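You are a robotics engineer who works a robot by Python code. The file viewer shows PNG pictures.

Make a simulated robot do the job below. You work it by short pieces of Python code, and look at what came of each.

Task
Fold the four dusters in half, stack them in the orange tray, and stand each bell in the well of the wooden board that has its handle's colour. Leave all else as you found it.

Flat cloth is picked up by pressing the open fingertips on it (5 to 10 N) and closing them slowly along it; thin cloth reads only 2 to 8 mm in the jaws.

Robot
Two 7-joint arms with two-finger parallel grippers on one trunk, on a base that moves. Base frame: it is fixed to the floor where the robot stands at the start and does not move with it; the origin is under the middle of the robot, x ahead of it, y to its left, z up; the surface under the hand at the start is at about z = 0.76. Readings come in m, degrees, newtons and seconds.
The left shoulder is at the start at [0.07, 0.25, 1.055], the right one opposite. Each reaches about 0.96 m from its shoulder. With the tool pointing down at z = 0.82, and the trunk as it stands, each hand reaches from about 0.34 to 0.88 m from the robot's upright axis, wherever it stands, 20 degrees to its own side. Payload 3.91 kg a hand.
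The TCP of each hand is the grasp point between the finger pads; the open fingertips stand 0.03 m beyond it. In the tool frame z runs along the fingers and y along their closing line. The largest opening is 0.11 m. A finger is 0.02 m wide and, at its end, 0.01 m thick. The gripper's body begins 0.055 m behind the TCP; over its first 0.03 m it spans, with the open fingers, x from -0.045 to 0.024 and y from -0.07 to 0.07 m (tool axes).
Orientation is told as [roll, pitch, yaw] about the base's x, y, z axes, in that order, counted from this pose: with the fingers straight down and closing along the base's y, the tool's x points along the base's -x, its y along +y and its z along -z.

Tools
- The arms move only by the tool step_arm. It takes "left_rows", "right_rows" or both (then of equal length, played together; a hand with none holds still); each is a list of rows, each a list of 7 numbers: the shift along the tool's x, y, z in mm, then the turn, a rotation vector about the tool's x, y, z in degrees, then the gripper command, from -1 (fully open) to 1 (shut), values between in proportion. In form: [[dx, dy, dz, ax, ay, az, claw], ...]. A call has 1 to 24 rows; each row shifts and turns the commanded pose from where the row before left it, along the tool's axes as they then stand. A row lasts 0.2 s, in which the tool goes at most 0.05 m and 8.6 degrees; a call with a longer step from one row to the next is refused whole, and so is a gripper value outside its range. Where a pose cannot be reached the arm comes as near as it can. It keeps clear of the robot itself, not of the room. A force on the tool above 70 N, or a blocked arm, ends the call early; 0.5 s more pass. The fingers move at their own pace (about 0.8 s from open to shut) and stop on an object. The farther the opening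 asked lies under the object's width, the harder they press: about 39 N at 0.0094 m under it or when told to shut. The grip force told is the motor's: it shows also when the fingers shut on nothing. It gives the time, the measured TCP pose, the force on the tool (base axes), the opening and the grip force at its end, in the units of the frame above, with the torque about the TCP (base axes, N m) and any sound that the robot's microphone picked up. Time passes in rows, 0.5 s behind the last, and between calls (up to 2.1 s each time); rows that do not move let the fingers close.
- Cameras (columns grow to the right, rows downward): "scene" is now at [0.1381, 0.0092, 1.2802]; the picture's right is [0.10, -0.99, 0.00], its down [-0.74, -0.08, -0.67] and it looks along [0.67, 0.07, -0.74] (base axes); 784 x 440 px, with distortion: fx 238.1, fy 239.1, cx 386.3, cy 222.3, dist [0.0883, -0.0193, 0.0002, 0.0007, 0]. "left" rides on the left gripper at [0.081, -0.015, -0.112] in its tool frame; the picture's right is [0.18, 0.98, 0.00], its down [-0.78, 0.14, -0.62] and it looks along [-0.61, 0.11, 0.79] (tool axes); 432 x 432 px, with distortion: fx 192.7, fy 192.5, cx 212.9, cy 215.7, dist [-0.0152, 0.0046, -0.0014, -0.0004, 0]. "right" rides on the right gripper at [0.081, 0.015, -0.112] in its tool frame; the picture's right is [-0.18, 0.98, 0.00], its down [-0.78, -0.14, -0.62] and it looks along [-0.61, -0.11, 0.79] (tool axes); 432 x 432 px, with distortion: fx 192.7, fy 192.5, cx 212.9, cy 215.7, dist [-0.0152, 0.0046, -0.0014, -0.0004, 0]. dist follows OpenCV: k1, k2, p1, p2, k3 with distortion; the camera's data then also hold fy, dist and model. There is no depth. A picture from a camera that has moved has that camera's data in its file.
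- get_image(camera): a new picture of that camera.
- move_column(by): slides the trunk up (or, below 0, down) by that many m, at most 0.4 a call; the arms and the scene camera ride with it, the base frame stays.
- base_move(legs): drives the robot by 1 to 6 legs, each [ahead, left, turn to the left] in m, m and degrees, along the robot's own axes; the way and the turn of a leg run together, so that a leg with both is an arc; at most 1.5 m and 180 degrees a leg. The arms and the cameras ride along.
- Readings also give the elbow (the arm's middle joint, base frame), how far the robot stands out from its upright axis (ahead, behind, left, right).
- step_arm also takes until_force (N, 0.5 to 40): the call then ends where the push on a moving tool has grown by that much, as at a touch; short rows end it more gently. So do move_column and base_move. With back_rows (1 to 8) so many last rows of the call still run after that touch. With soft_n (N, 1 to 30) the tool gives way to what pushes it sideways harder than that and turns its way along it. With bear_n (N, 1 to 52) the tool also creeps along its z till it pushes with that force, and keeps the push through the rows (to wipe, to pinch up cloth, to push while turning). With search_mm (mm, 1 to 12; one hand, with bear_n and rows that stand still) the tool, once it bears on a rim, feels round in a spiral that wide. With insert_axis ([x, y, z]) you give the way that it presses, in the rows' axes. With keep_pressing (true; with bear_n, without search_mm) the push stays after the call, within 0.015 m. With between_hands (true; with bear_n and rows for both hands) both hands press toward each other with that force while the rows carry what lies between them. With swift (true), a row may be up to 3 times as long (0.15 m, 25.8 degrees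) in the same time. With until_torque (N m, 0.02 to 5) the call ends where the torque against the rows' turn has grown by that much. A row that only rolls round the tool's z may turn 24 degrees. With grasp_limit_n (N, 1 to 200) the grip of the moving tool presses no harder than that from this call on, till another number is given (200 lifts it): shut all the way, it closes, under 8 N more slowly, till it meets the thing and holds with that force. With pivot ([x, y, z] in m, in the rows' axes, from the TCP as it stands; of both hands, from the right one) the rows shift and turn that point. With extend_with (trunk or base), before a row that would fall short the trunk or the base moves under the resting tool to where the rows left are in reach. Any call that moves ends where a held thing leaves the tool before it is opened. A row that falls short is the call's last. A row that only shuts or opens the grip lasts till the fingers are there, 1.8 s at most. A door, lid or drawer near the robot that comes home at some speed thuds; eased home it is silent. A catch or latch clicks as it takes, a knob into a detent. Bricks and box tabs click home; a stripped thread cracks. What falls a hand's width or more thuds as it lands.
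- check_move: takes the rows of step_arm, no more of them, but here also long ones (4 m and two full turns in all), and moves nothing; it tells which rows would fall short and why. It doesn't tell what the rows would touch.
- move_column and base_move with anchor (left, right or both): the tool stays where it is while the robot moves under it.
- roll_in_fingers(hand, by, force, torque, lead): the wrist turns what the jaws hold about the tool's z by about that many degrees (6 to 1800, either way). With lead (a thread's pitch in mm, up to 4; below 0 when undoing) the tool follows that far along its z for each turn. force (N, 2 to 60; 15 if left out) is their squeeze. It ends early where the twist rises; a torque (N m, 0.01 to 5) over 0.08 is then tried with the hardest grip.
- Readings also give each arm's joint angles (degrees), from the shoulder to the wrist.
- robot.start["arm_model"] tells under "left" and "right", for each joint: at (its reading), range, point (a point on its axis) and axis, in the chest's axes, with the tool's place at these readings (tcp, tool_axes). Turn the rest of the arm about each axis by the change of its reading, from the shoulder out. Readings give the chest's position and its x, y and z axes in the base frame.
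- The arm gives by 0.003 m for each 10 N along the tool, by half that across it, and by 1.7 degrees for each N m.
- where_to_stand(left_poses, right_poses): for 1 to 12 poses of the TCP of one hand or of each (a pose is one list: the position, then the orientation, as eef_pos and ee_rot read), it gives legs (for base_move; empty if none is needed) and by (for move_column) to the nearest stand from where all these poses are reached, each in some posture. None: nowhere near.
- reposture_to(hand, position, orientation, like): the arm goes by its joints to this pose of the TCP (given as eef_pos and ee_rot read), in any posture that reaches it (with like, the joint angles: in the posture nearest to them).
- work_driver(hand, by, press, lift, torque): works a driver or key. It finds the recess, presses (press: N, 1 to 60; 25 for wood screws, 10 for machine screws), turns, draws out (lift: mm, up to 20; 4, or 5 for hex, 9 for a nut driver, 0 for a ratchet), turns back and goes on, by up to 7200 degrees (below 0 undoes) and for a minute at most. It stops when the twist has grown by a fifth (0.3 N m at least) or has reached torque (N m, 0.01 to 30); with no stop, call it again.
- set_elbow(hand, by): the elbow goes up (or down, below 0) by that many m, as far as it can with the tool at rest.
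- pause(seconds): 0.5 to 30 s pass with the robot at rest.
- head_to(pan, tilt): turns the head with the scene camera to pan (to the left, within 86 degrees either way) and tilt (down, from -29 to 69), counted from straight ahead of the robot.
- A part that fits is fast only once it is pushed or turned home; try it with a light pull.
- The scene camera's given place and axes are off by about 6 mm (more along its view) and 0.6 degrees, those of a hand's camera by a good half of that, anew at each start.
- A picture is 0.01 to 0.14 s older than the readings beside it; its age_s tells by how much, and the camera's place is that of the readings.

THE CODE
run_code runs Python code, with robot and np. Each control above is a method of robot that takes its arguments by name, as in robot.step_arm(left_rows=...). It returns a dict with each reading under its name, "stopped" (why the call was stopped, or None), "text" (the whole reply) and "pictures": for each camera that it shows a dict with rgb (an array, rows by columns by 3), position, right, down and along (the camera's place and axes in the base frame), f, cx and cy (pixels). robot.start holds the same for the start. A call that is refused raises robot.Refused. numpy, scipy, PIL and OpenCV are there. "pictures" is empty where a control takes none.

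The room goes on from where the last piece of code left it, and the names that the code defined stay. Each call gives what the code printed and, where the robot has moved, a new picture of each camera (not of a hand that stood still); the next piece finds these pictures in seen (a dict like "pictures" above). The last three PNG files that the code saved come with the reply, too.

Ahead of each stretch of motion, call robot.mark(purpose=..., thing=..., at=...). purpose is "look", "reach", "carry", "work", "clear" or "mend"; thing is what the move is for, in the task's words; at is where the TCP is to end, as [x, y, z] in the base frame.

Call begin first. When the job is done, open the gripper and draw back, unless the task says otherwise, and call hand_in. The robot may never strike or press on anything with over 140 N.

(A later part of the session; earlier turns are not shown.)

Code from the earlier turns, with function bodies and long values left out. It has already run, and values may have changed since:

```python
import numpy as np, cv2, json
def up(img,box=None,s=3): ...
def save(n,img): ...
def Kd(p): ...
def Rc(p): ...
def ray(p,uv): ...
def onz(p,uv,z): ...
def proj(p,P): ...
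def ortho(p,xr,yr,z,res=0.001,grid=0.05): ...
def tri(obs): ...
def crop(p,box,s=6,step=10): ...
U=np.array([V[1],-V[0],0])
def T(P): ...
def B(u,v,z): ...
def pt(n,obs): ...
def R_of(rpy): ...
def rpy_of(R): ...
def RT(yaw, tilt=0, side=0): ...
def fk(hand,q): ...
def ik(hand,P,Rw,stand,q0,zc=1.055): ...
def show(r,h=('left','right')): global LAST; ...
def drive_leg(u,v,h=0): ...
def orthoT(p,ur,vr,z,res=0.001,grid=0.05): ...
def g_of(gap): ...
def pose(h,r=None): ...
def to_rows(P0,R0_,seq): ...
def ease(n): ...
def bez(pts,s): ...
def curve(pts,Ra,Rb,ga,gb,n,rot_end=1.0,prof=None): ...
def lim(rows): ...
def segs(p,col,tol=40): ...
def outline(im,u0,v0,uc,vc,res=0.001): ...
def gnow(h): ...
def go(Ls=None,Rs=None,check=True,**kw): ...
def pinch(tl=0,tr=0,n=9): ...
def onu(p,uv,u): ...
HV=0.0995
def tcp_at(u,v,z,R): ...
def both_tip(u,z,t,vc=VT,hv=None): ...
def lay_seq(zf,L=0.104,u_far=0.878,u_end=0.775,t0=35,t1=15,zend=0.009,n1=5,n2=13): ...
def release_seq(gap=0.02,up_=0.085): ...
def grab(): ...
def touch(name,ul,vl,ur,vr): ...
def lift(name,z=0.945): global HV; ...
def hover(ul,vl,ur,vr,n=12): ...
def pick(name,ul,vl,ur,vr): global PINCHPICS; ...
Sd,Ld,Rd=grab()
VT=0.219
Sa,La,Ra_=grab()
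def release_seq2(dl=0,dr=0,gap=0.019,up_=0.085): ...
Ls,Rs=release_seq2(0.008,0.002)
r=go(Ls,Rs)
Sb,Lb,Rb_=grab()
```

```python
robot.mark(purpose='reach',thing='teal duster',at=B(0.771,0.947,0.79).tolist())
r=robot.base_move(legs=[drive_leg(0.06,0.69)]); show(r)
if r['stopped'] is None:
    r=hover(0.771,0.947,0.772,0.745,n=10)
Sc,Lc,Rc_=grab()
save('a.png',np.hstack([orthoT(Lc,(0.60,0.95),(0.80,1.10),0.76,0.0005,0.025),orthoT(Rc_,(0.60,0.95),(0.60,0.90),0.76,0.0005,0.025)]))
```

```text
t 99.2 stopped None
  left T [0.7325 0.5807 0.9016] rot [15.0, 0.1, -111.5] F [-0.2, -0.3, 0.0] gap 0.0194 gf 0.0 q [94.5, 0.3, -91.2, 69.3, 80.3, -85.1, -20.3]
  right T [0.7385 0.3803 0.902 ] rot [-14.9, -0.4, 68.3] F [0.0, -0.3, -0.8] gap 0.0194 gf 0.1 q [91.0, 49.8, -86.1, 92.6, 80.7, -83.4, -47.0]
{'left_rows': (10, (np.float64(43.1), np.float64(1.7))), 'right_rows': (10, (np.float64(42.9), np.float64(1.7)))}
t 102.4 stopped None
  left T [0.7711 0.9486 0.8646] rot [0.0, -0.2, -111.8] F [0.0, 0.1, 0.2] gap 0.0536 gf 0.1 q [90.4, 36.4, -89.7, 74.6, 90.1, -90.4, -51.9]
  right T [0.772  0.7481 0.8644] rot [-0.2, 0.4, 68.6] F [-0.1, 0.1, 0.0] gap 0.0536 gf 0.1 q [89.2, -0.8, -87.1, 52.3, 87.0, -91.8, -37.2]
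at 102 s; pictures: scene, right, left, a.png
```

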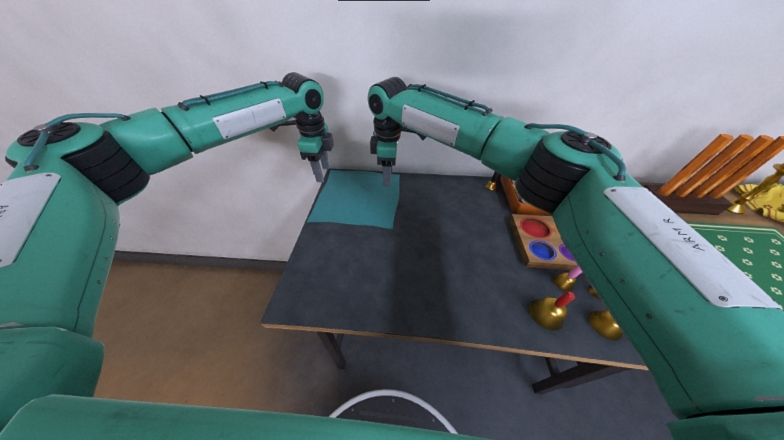

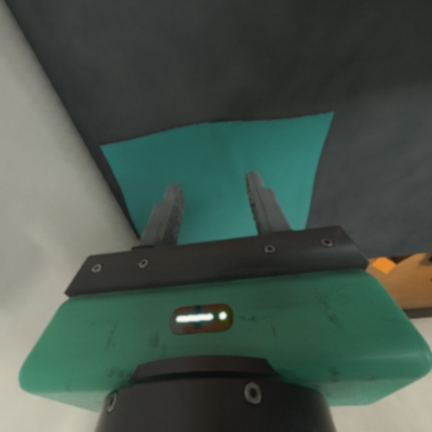

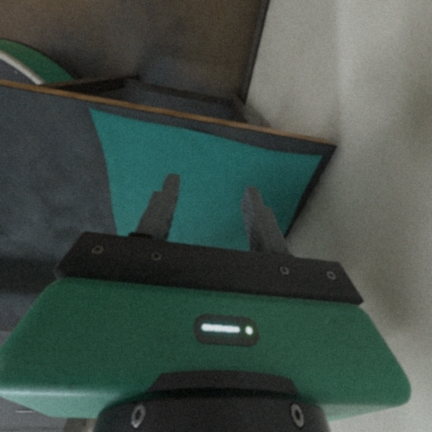

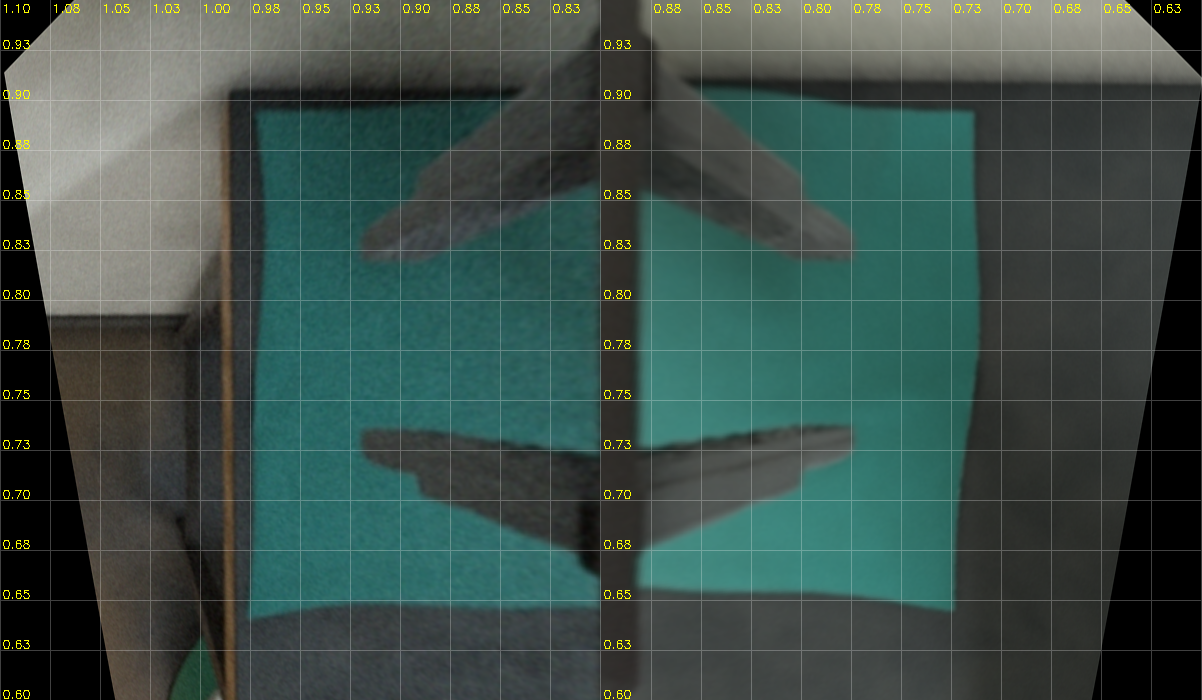

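```python
r=pick('teal duster',0.771,0.946,0.773,0.744)
save('a.png',np.hstack([PINCHPICS[1]['rgb'],PINCHPICS[2]['rgb']]))
```

```text
{'left_rows': (4, (np.float64(22.2), np.float64(0.1))), 'right_rows': (4, (np.float64(22.1), np.float64(0.1)))}
t 103.8 stopped None
  left T [0.7711 0.9459 0.7963] rot [-0.1, -0.2, -111.3] F [-0.2, 0.0, 0.2] gap 0.0536 gf 0.0 q [84.6, 35.8, -90.5, 73.6, 86.9, -85.0, -51.6]
  right T [0.7725 0.7435 0.7963] rot [-0.1, 0.0, 68.6] F [0.0, -0.2, 0.1] gap 0.0536 gf 0.0 q [84.0, -0.4, -89.3, 51.9, 84.6, -86.5, -37.9]
t 104.9 stopped None
  left T [0.7711 0.9466 0.7908] rot [0.0, -0.1, -111.3] F [1.0, 0.7, 5.2] gap 0.0536 gf 0.1 q [84.0, 35.6, -90.5, 73.1, 86.4, -84.5, -51.9]
  right T [0.7727 0.7443 0.7898] rot [-0.4, -0.1, 68.7] F [-1.6, -0.6, 10.1] gap 0.0536 gf 0.0 q [83.3, -0.8, -89.4, 51.1, 84.0, -85.9, -38.3]
torque V [0.007090832554322397, -0.027655314361338005]
t 108.1 stopped None
  left T [0.7709 0.9456 0.7907] rot [0.2, 0.0, -111.4] F [-0.9, -0.3, 6.1] gap 0.0023 gf 39.2 q [84.0, 35.6, -90.4, 73.5, 86.1, -84.5, -51.7]
  right T [0.7733 0.7452 0.7897] rot [-0.5, -0.4, 68.5] F [3.5, 1.2, 6.7] gap 0.0027 gf 26.6 q [83.3, -0.6, -89.1, 51.3, 83.8, -85.7, -38.1]
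HV 0.10019865341493331
{'left_rows': (11, (np.float64(21.6), np.float64(0.0))), 'right_rows': (11, (np.float64(21.7), np.float64(0.1)))}
t 110.7 stopped None
  left T [0.7715 0.9457 0.9415] rot [0.2, -0.1, -111.4] F [-0.9, -1.8, 0.0] gap 0.0023 gf 39.0 q [95.2, 35.5, -86.0, 73.3, 91.8, -97.5, -51.6]
  right T [0.7738 0.7442 0.9417] rot [0.4, 0.1, 68.3] F [0.8, 1.6, -0.4] gap 0.0027 gf 26.5 q [94.3, -1.3, -83.2, 50.1, 89.1, -98.0, -38.4]
at 111 s; pictures: scene, right, left, a.png
```

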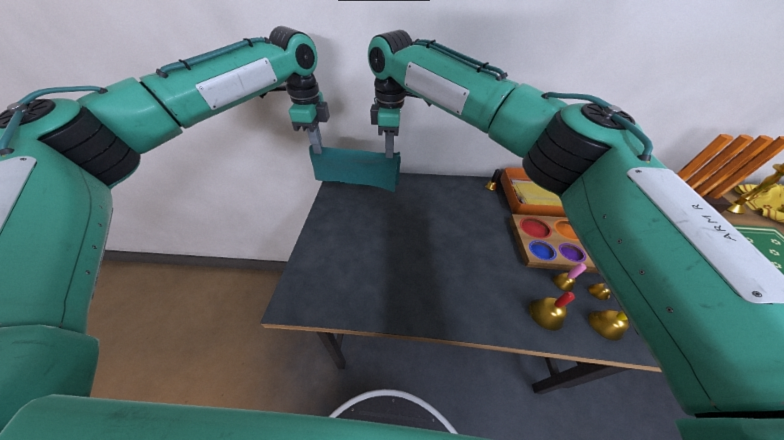

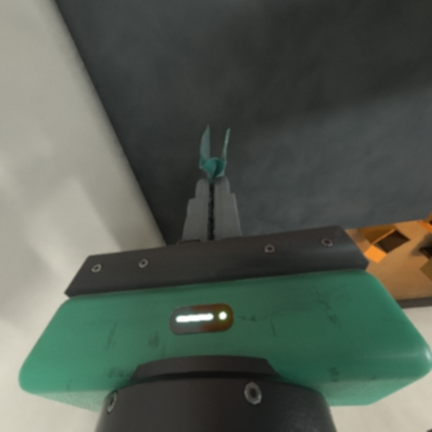

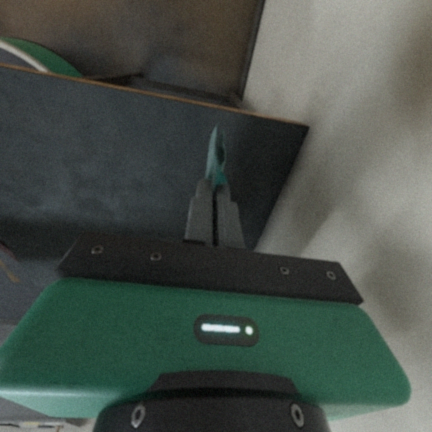

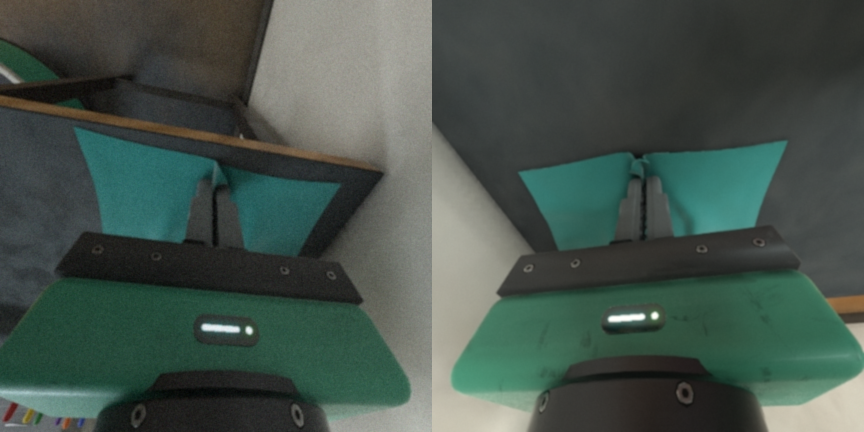

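```python
VT=0.223
robot.mark(purpose='carry',thing='teal duster',at=both_tip(0.773,0.791,15,VT)[0][0].tolist())
r=robot.base_move(legs=[drive_leg(0.06,0.425)]); show(r)
if r['stopped'] is None and min(r['left_finger_gap'],r['right_finger_gap'])>0.0015:
    HV-=0.0007
    Pl,Rl=pose('left');Pr,Rr=pose('right')
    (a,Ra),(b,Rb)=both_tip(0.866,0.94,35,VT)
    c1=B(0,-0.07,0.06); c2=B(-0.07,0.06,0.06)
    r=go(curve([Pl,Pl+c1,a+c2,a],Rl,Ra,1,1,15),curve([Pr,Pr+c1,b+c2,b],Rr,Rb,1,1,15))
Sd,Ld,Rd=grab()
save('a.png',np.hstack([orthoT(Ld,(0.70,0.95),(0.2,0.48),0.81,0.0005,0.025),orthoT(Rd,(0.70,0.95),(0.0,0.28),0.81,0.0005,0.025)]))
save('b.png',crop(Sd,(400,110,560,220),7))
save('c.png',np.hstack([crop(Ld,(130,90,250,250),5),crop(Rd,(180,90,300,250),5)]))
```

```text
t 114.0 stopped None
  left T [0.7742 0.6815 0.9409] rot [-0.4, -0.4, -111.3] F [-1.0, -2.3, 0.0] gap 0.0023 gf 38.8 q [95.1, 35.4, -86.0, 72.8, 92.2, -97.8, -52.0]
  right T [0.7768 0.4794 0.9412] rot [0.4, 0.2, 68.5] F [0.9, 2.3, -0.1] gap 0.0027 gf 26.0 q [94.3, -1.3, -83.3, 50.2, 89.1, -97.9, -38.3]
{'left_rows': (15, (np.float64(28.4), np.float64(2.6))), 'right_rows': (15, (np.float64(28.2), np.float64(2.6)))}
t 118.6 stopped None
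  left T [0.8485 0.3199 0.964 ] rot [34.9, 0.3, -111.5] F [-0.1, -0.2, -0.2] gap 0.0023 gf 39.1 q [97.2, -3.7, -90.8, 55.0, 65.8, -75.5, -27.9]
  right T [0.8481 0.1205 0.9636] rot [-35.0, -0.3, 68.3] F [0.2, 0.0, -1.2] gap 0.0027 gf 26.7 q [92.4, 43.6, -83.0, 81.7, 68.3, -71.0, -49.5]
at 120 s; pictures: scene, right, left, a.png, b.png, c.png
```

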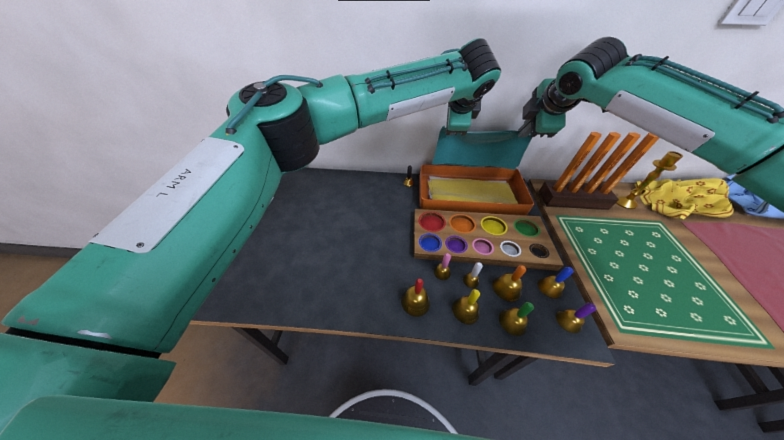

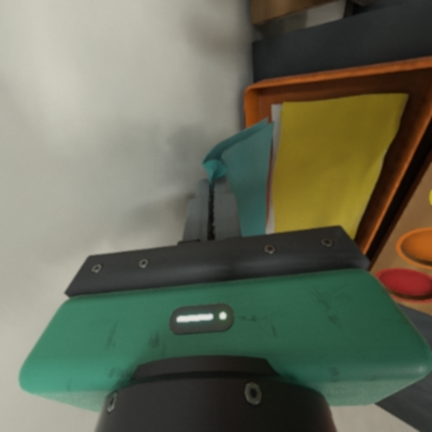

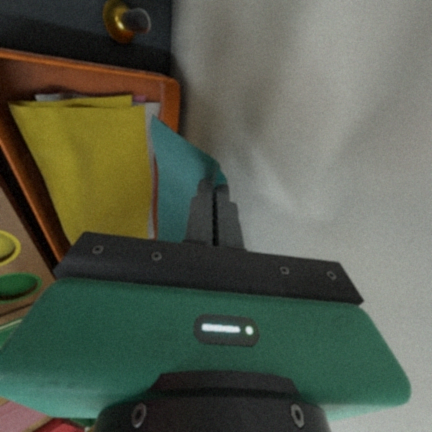

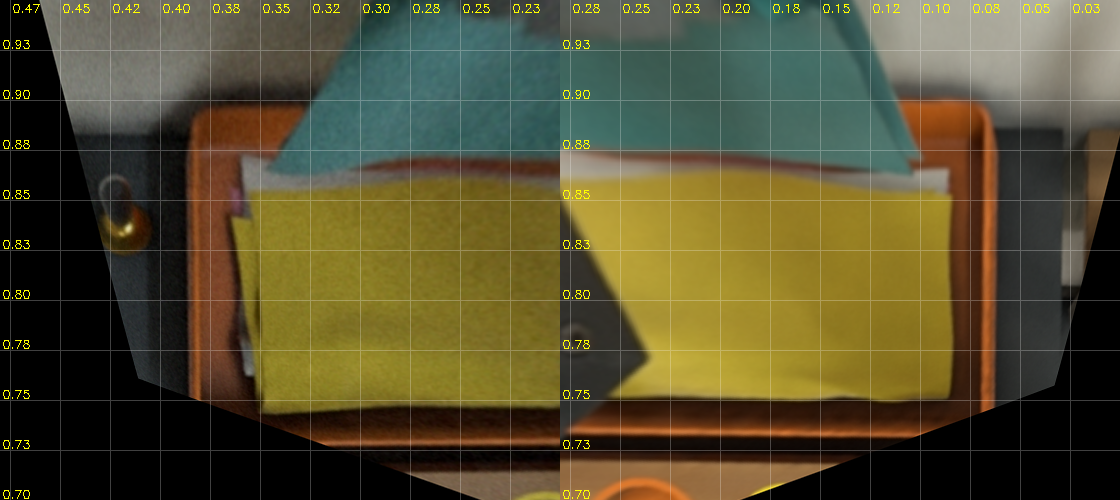

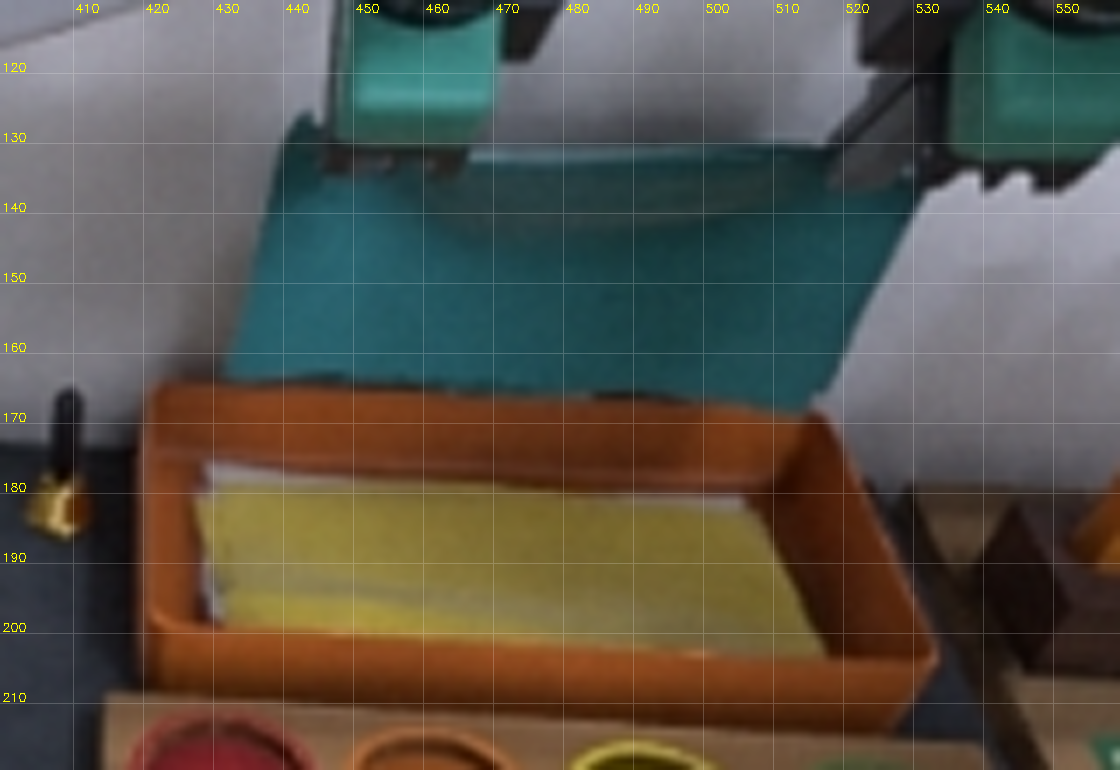

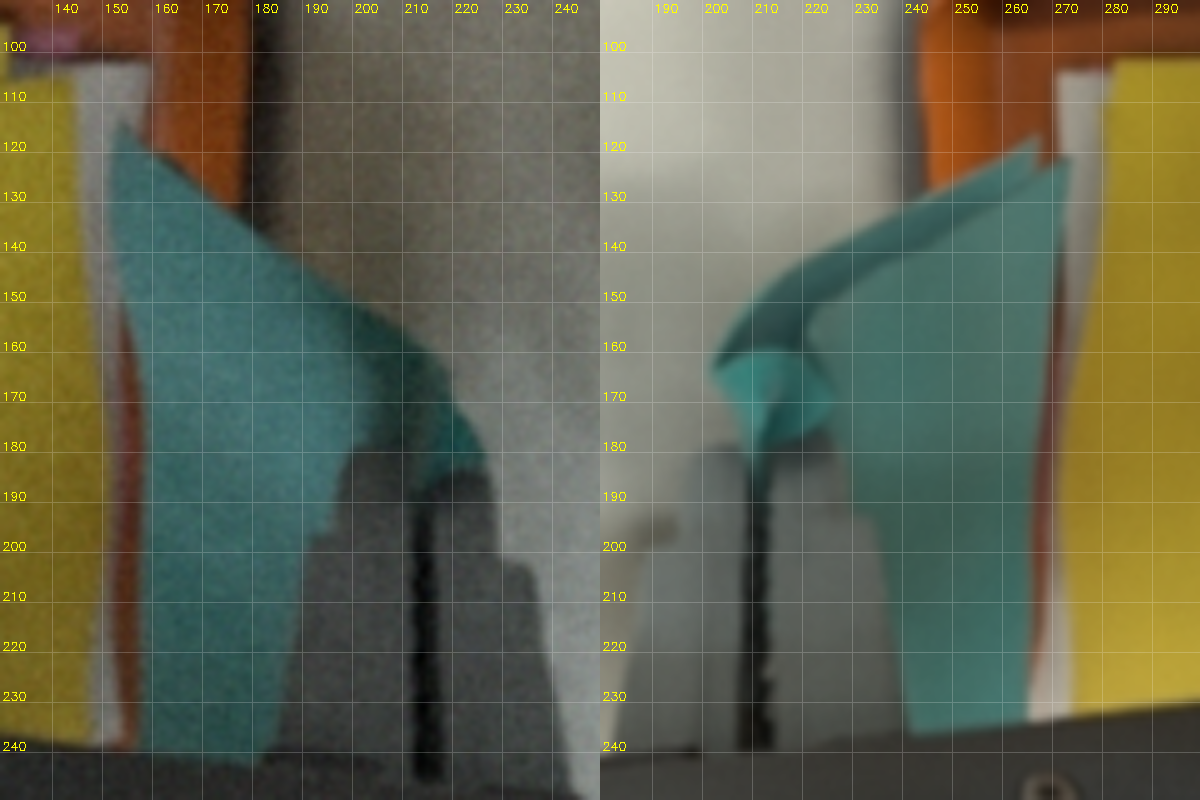

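```python
VT=0.222
Ls,Rs=lay_seq(0.779,L=0.105,u_far=0.881,u_end=0.775,zend=0.013)
robot.mark(purpose='carry',thing='teal duster',at=Ls[-1][0].tolist())
r=go(Ls,Rs)
Sa,La,Ra_=grab()
save('a.png',np.hstack([crop(La,(150,110,380,270),3),crop(Ra_,(50,100,280,260),3)]))
save('b.png',np.hstack([orthoT(La,(0.70,0.95),(0.2,0.48),0.783,0.0005,0.025),orthoT(Ra_,(0.70,0.95),(0.0,0.28),0.783,0.0005,0.025)]))
```

```text
{'left_rows': (18, (np.float64(13.1), np.float64(1.6))), 'right_rows': (18, (np.float64(13.1), np.float64(1.6)))}
t 123.7 stopped None
  left T [0.7679 0.3217 0.8207] rot [15.1, -0.1, -111.5] F [-0.1, -0.4, 0.1] gap 0.0023 gf 39.4 q [86.4, -1.1, -91.3, 62.2, 73.6, -80.3, -25.1]
  right T [0.7677 0.1222 0.8208] rot [-15.0, 0.0, 68.6] F [0.2, 0.1, -0.3] gap 0.0027 gf 26.9 q [83.5, 46.3, -86.8, 87.1, 75.4, -76.9, -48.1]
at 124 s; pictures: scene, right, left, a.png, b.png
```

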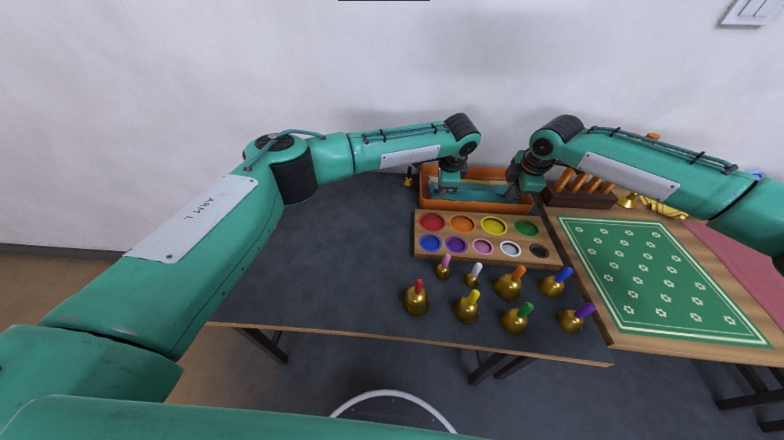

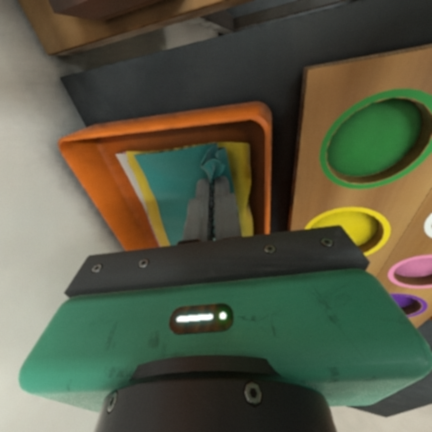

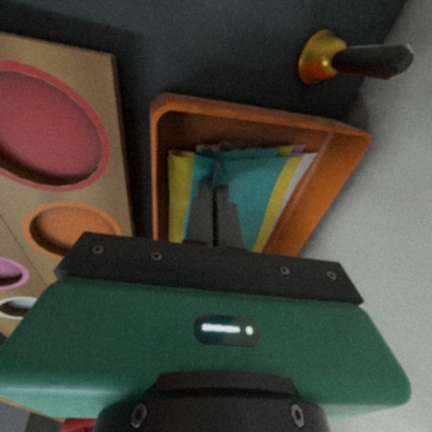

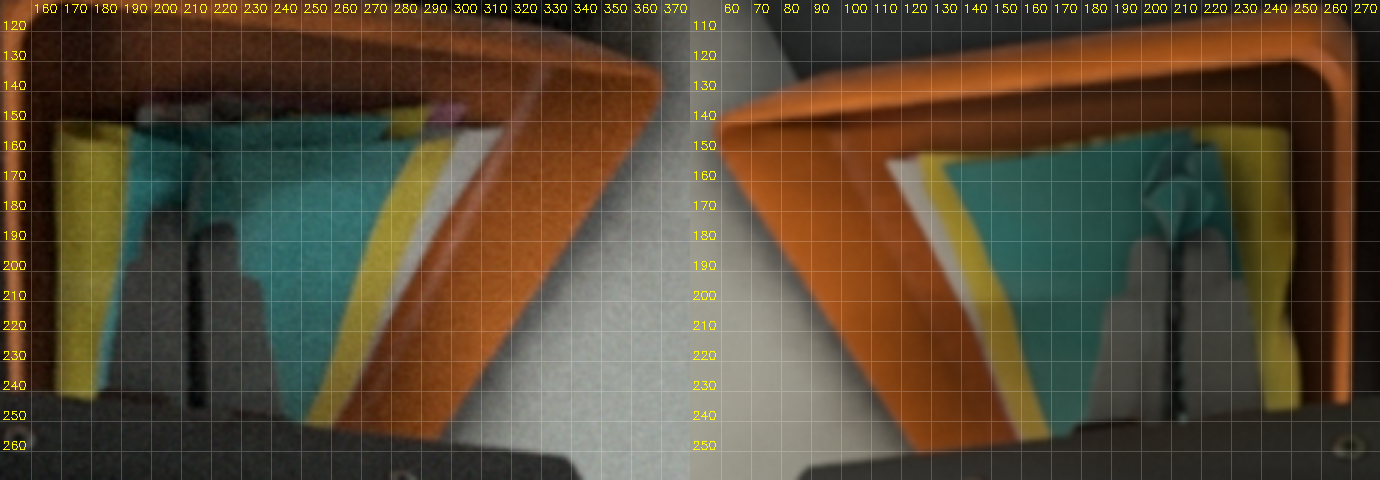

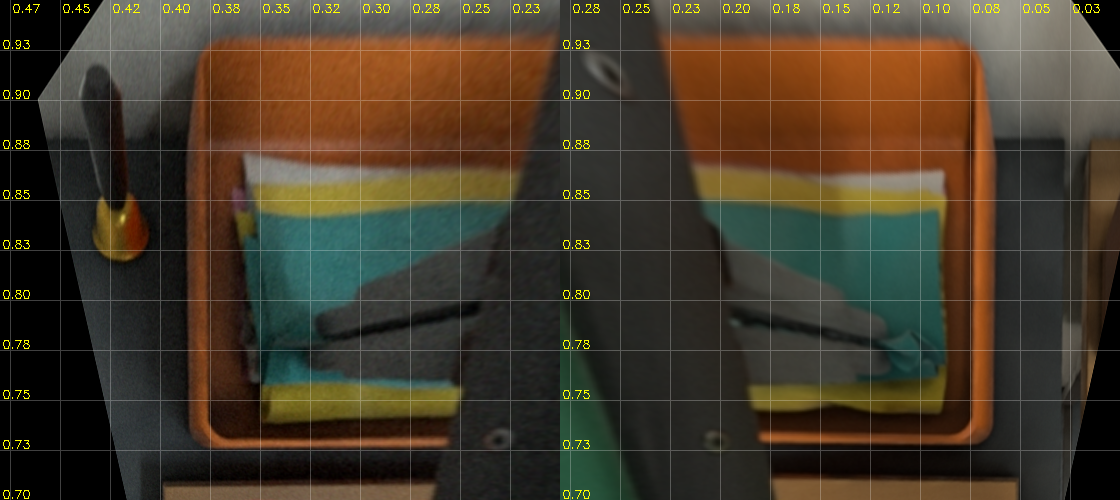

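```python
Ls=[];Rs=[]
E=np.array([0.775,0.792]);A=np.array([0.884,0.905])
for s in ease(11):
    p=bez([E,E+[0.035,0.04],A+[-0.03,-0.025],A],s); l,r_=both_tip(p[0],p[1],15+21*min(1,s*1.1),VT); Ls.append((*l,1)); Rs.append((*r_,1))
robot.mark(purpose='mend',thing='teal duster',at=Ls[-1][0].tolist())
r=go(Ls,Rs)
Sd,Ld,Rd=grab()
save('a.png',np.hstack([orthoT(Ld,(0.70,0.95),(0.2,0.48),0.795,0.0005,0.025),orthoT(Rd,(0.70,0.95),(0.0,0.28),0.795,0.0005,0.025)]))
save('b.png',crop(Sd,(400,110,560,220),7))
save('c.png',np.hstack([crop(Ld,(130,90,250,250),5),crop(Rd,(180,90,300,250),5)]))
```

```text
{'left_rows': (11, (np.float64(16.4), np.float64(2.4))), 'right_rows': (11, (np.float64(16.4), np.float64(2.4)))}
t 126.5 stopped None
  left T [0.866  0.321  0.9292] rot [36.0, 0.1, -111.6] F [-0.1, 0.1, -0.2] gap 0.0023 gf 38.8 q [94.4, -4.7, -92.5, 51.7, 63.9, -71.2, -28.5]
  right T [0.866  0.1227 0.9291] rot [-36.2, 0.0, 68.4] F [-0.1, 0.2, -1.3] gap 0.0027 gf 26.2 q [89.0, 42.0, -83.3, 78.9, 65.3, -67.0, -49.6]
at 127 s; pictures: scene, right, left, a.png, b.png, c.png
```

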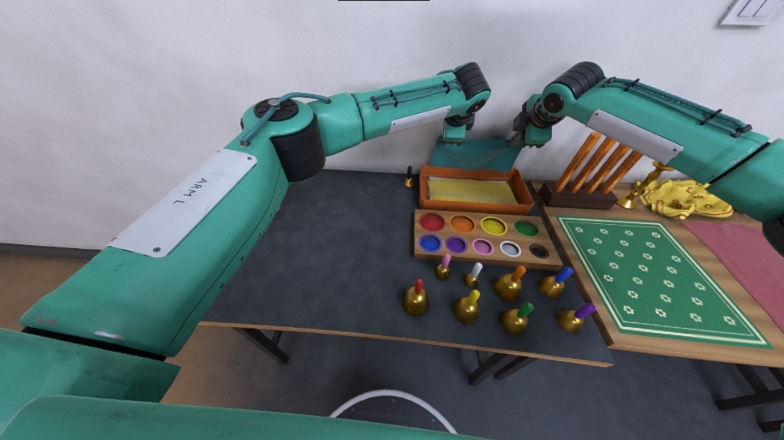

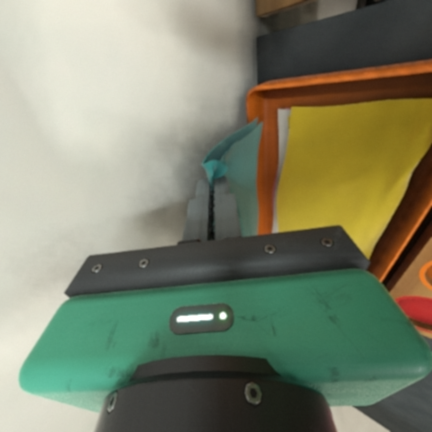

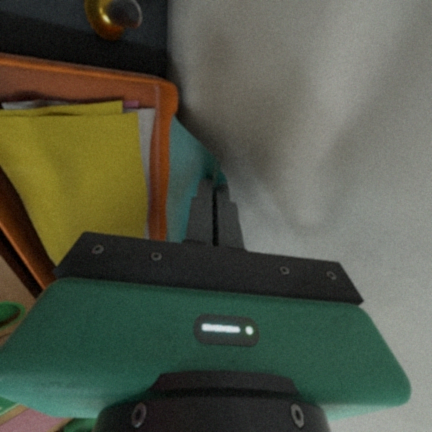

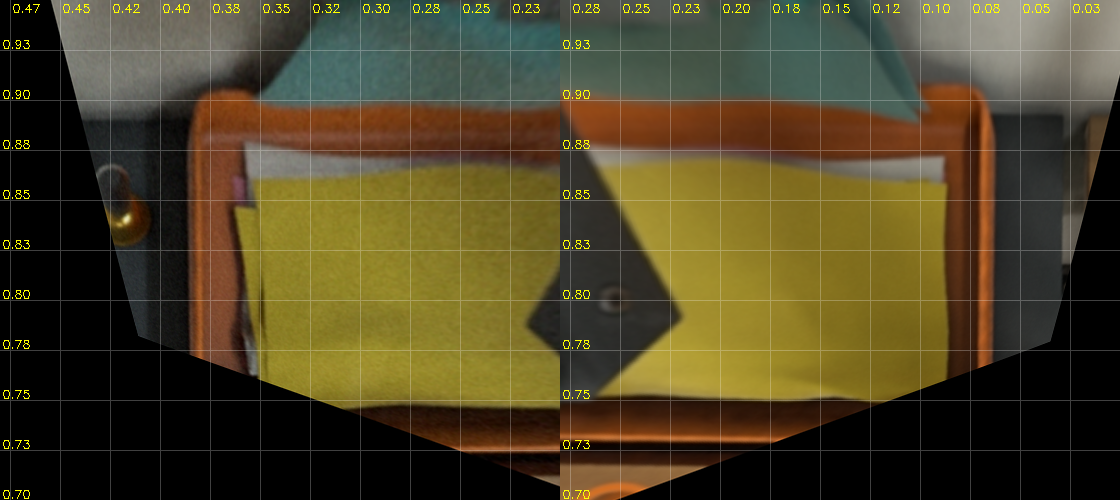

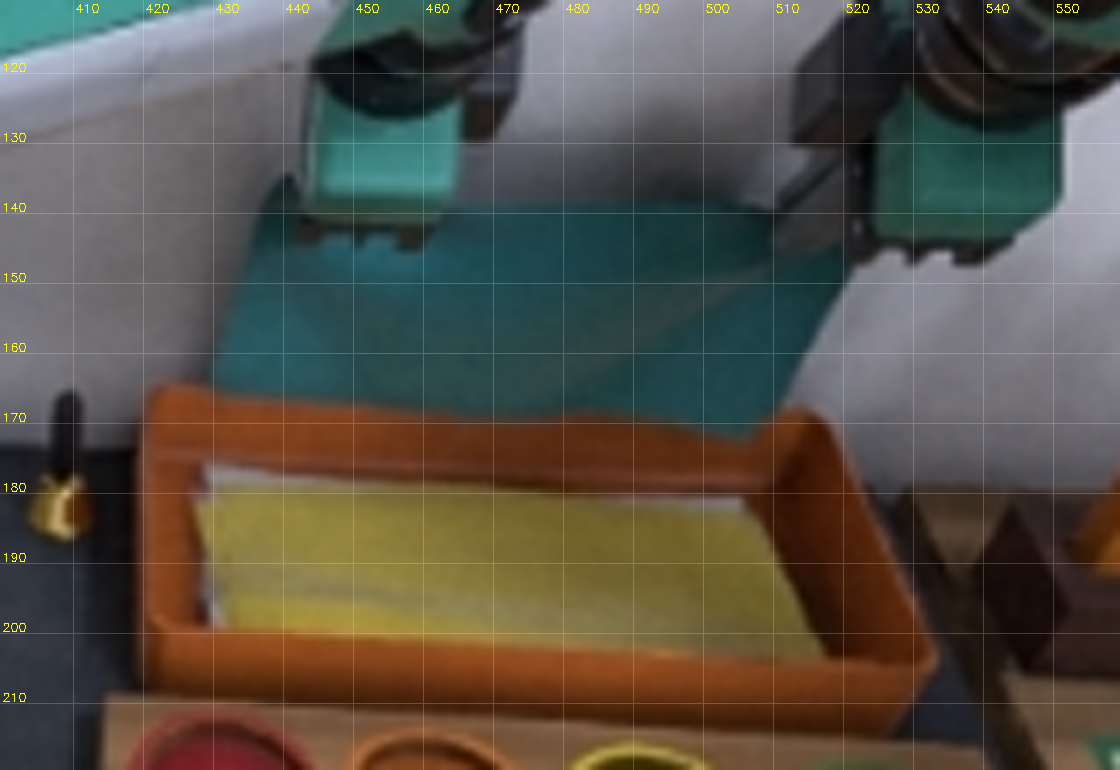

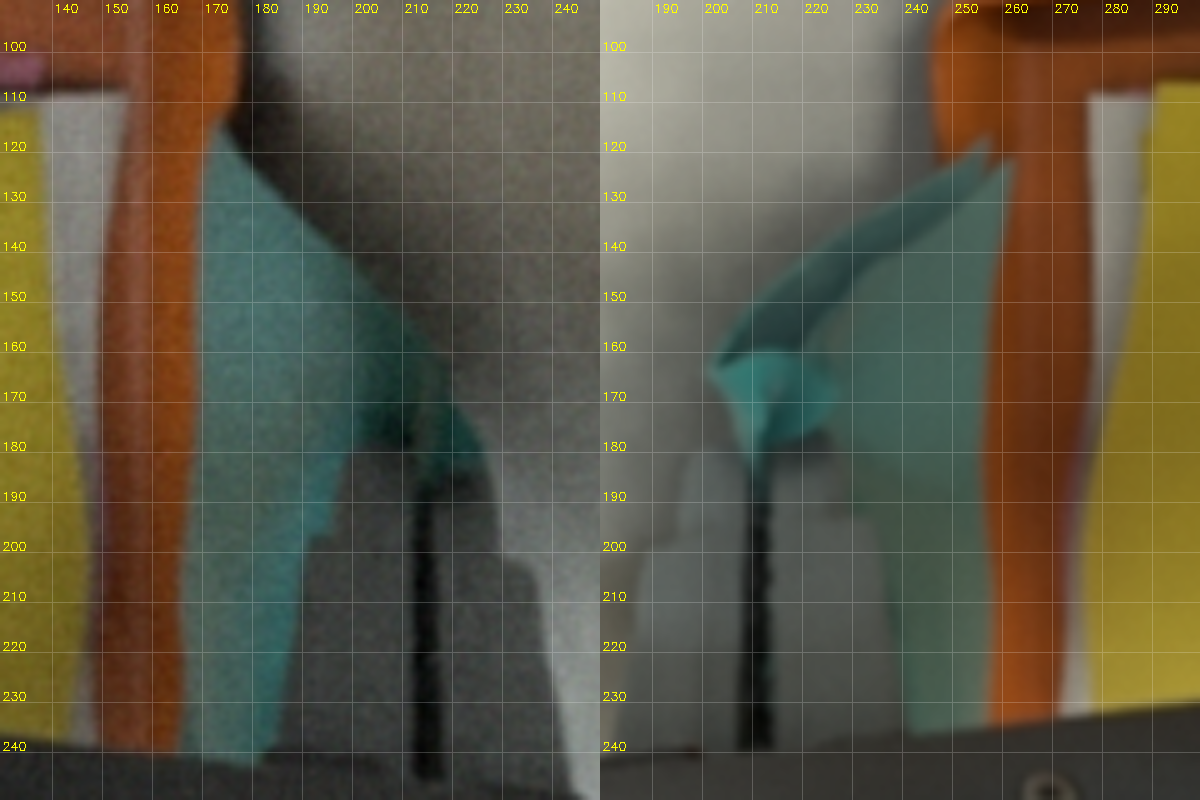

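```python
Se,Le,Re=grab()
save('a.png',np.hstack([orthoT(Le,(0.80,0.95),(0.2,0.48),0.795,0.0005,0.025),orthoT(Re,(0.80,0.95),(0.0,0.28),0.795,0.0005,0.025)]))
save('c.png',np.hstack([crop(Le,(130,90,250,250),5),crop(Re,(180,90,300,250),5)]))
pt('left corner',[(Ld,(174,114)),(Sd,(429.5,166))])
pt('right corner',[(Rd,(262,121)),(Sd,(506.5,172.3))])
```

```text
left corner [0.9    0.3538 0.7979] [array([-0. , -0.1]), array([ 0., -0.])]
right corner [0.8934 0.1029 0.7898] [array([-1.4,  1.5]), array([0.4, 0.5])]
at 127 s; pictures: a.png, c.png
```

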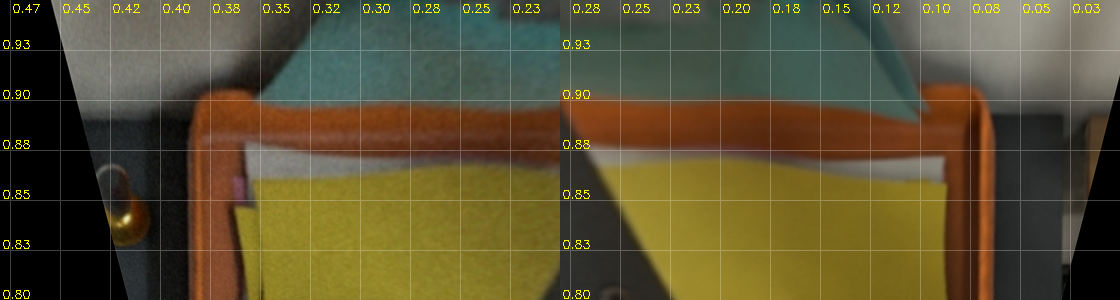

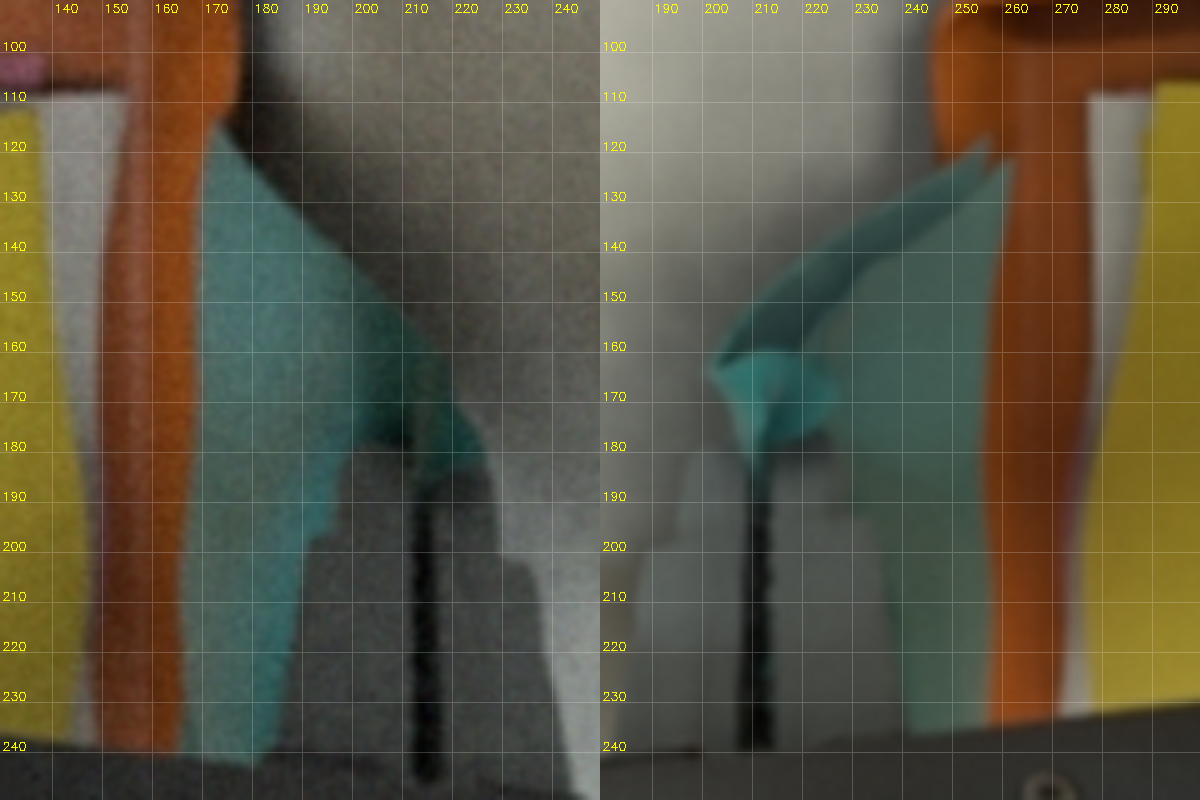

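```python
Ls=[];Rs=[]
F=np.array([0.884,0.905]);A=np.array([0.871,0.879]);E=np.array([0.772,0.791])
for s in [0.2,0.5,0.8,1]:
    p=bez([F,F+[-0.012,-0.004],A],s); l,r_=both_tip(p[0],p[1],36,VT); Ls.append((*l,1)); Rs.append((*r_,1))
w=np.ones(13); w[0]=0.7; w[-1]=0.5; w[-2]=0.8
for s in np.cumsum(w)/w.sum():
    p=bez([A,A+[-0.025,-0.02],E+[0.02,0.028],E],s); l,r_=both_tip(p[0],p[1],36-20*s,VT); Ls.append((*l,1)); Rs.append((*r_,1))
robot.mark(purpose='mend',thing='teal duster',at=Ls[-1][0].tolist())
r=go(Ls,Rs)
Sa,La,Ra_=grab()
save('a.png',np.hstack([crop(La,(150,110,380,270),3),crop(Ra_,(50,100,280,260),3)]))
save('b.png',np.hstack([orthoT(La,(0.70,0.95),(0.2,0.48),0.778,0.0005,0.025),orthoT(Ra_,(0.70,0.95),(0.0,0.28),0.778,0.0005,0.025)]))
```

```text
{'left_rows': (17, (np.float64(11.6), np.float64(1.7))), 'right_rows': (17, (np.float64(11.6), np.float64(1.7)))}
t 130.6 stopped None
  left T [0.7633 0.3219 0.8202] rot [15.9, -0.3, -111.7] F [-0.1, -0.5, 0.0] gap 0.0023 gf 39.3 q [86.4, -0.4, -91.7, 64.2, 72.9, -79.8, -23.6]
  right T [0.764  0.1218 0.8205] rot [-15.5, 0.2, 68.4] F [0.3, 0.5, -0.3] gap 0.0027 gf 25.8 q [83.7, 46.9, -87.2, 88.3, 74.9, -76.4, -47.1]
at 131 s; pictures: scene, right, left, a.png, b.png
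```

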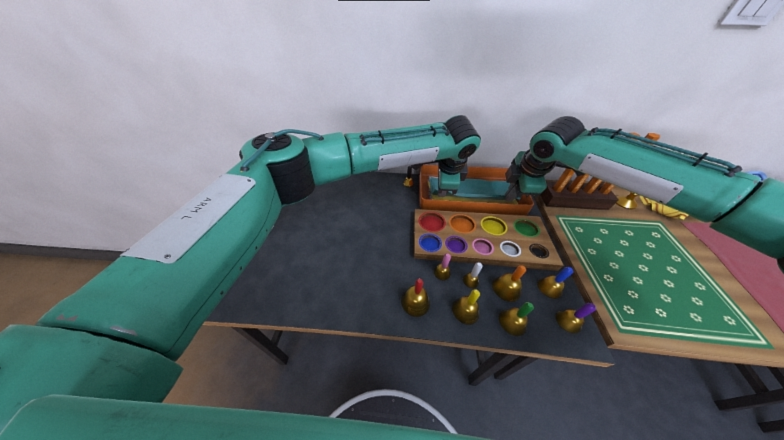

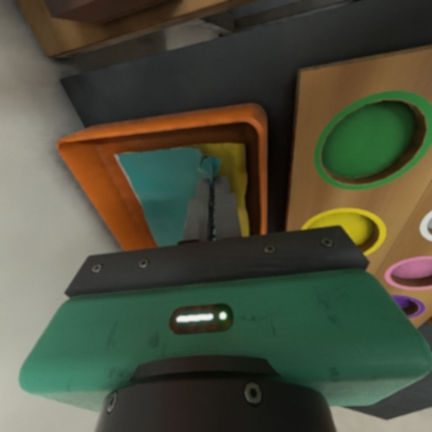

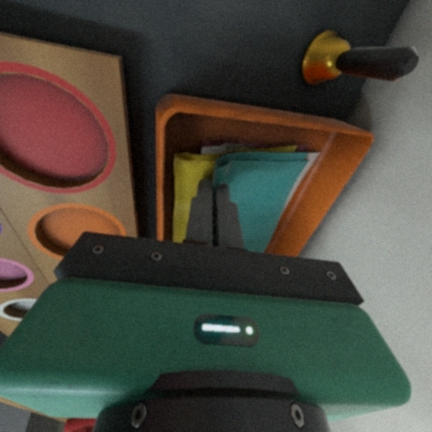

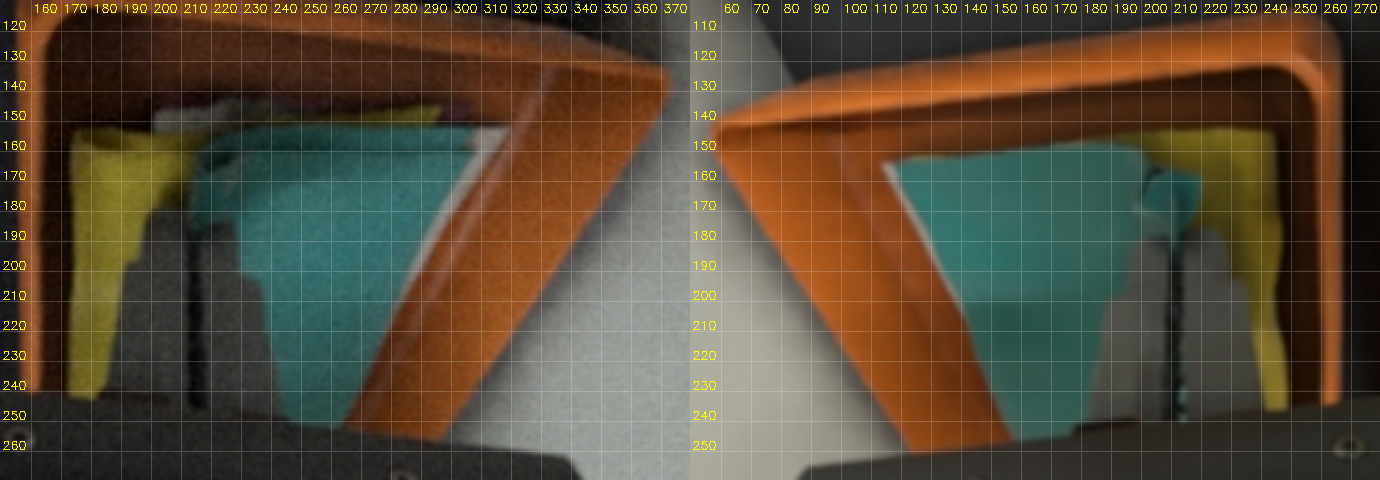

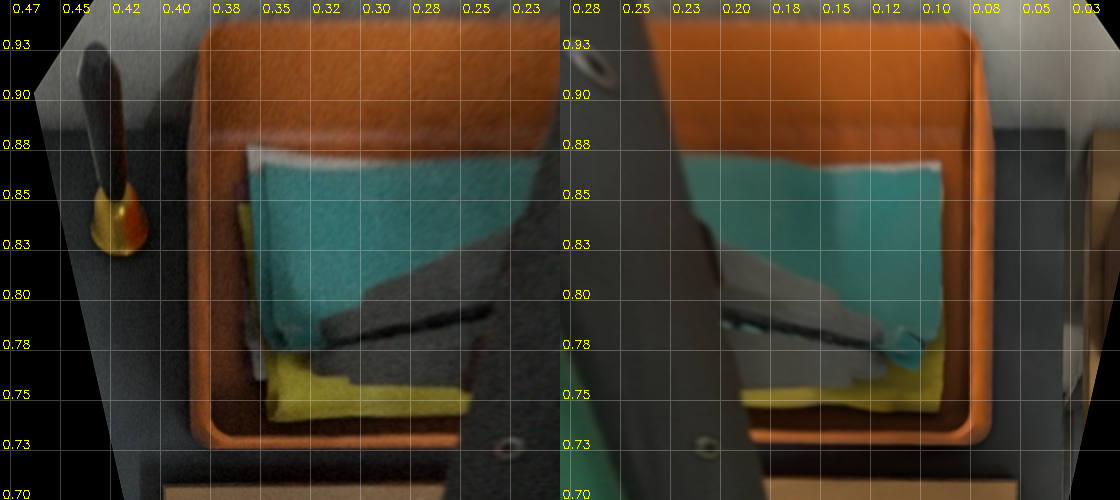

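```python
Ls,Rs=release_seq2(0,0,gap=0.022,up_=0.09)
robot.mark(purpose='clear',thing='teal duster',at=Ls[-1][0].tolist())
r=go(Ls,Rs)
Sf,Lf,Rf=grab()
save('a.png',np.hstack([orthoT(Lf,(0.70,0.95),(0.15,0.45),0.783,0.0005,0.025),orthoT(Rf,(0.70,0.95),(0.0,0.30),0.783,0.0005,0.025)]))
save('b.png',up(Sf['rgb'],(400,130,560,230),7))
save('c.png',np.hstack([crop(Lf,(165,100,300,260),5),crop(Rf,(125,100,260,260),5)]))
```

```text
{'left_rows': (9, (np.float64(25.2), np.float64(0.0))), 'right_rows': (9, (np.float64(25.2), np.float64(0.0)))}
t 132.8 stopped None
  left T [0.7371 0.3228 0.9112] rot [15.9, -0.3, -111.6] F [-0.1, -0.1, -0.3] gap 0.022 gf 0.0 q [93.3, 1.6, -87.9, 70.8, 77.4, -87.0, -20.7]
  right T [0.7373 0.1224 0.9111] rot [-15.5, 0.0, 68.4] F [0.3, 0.1, -0.5] gap 0.0217 gf 0.0 q [90.9, 49.7, -84.6, 94.1, 79.9, -84.8, -45.6]
at 133 s; pictures: scene, right, left, a.png, b.png, c.png
```

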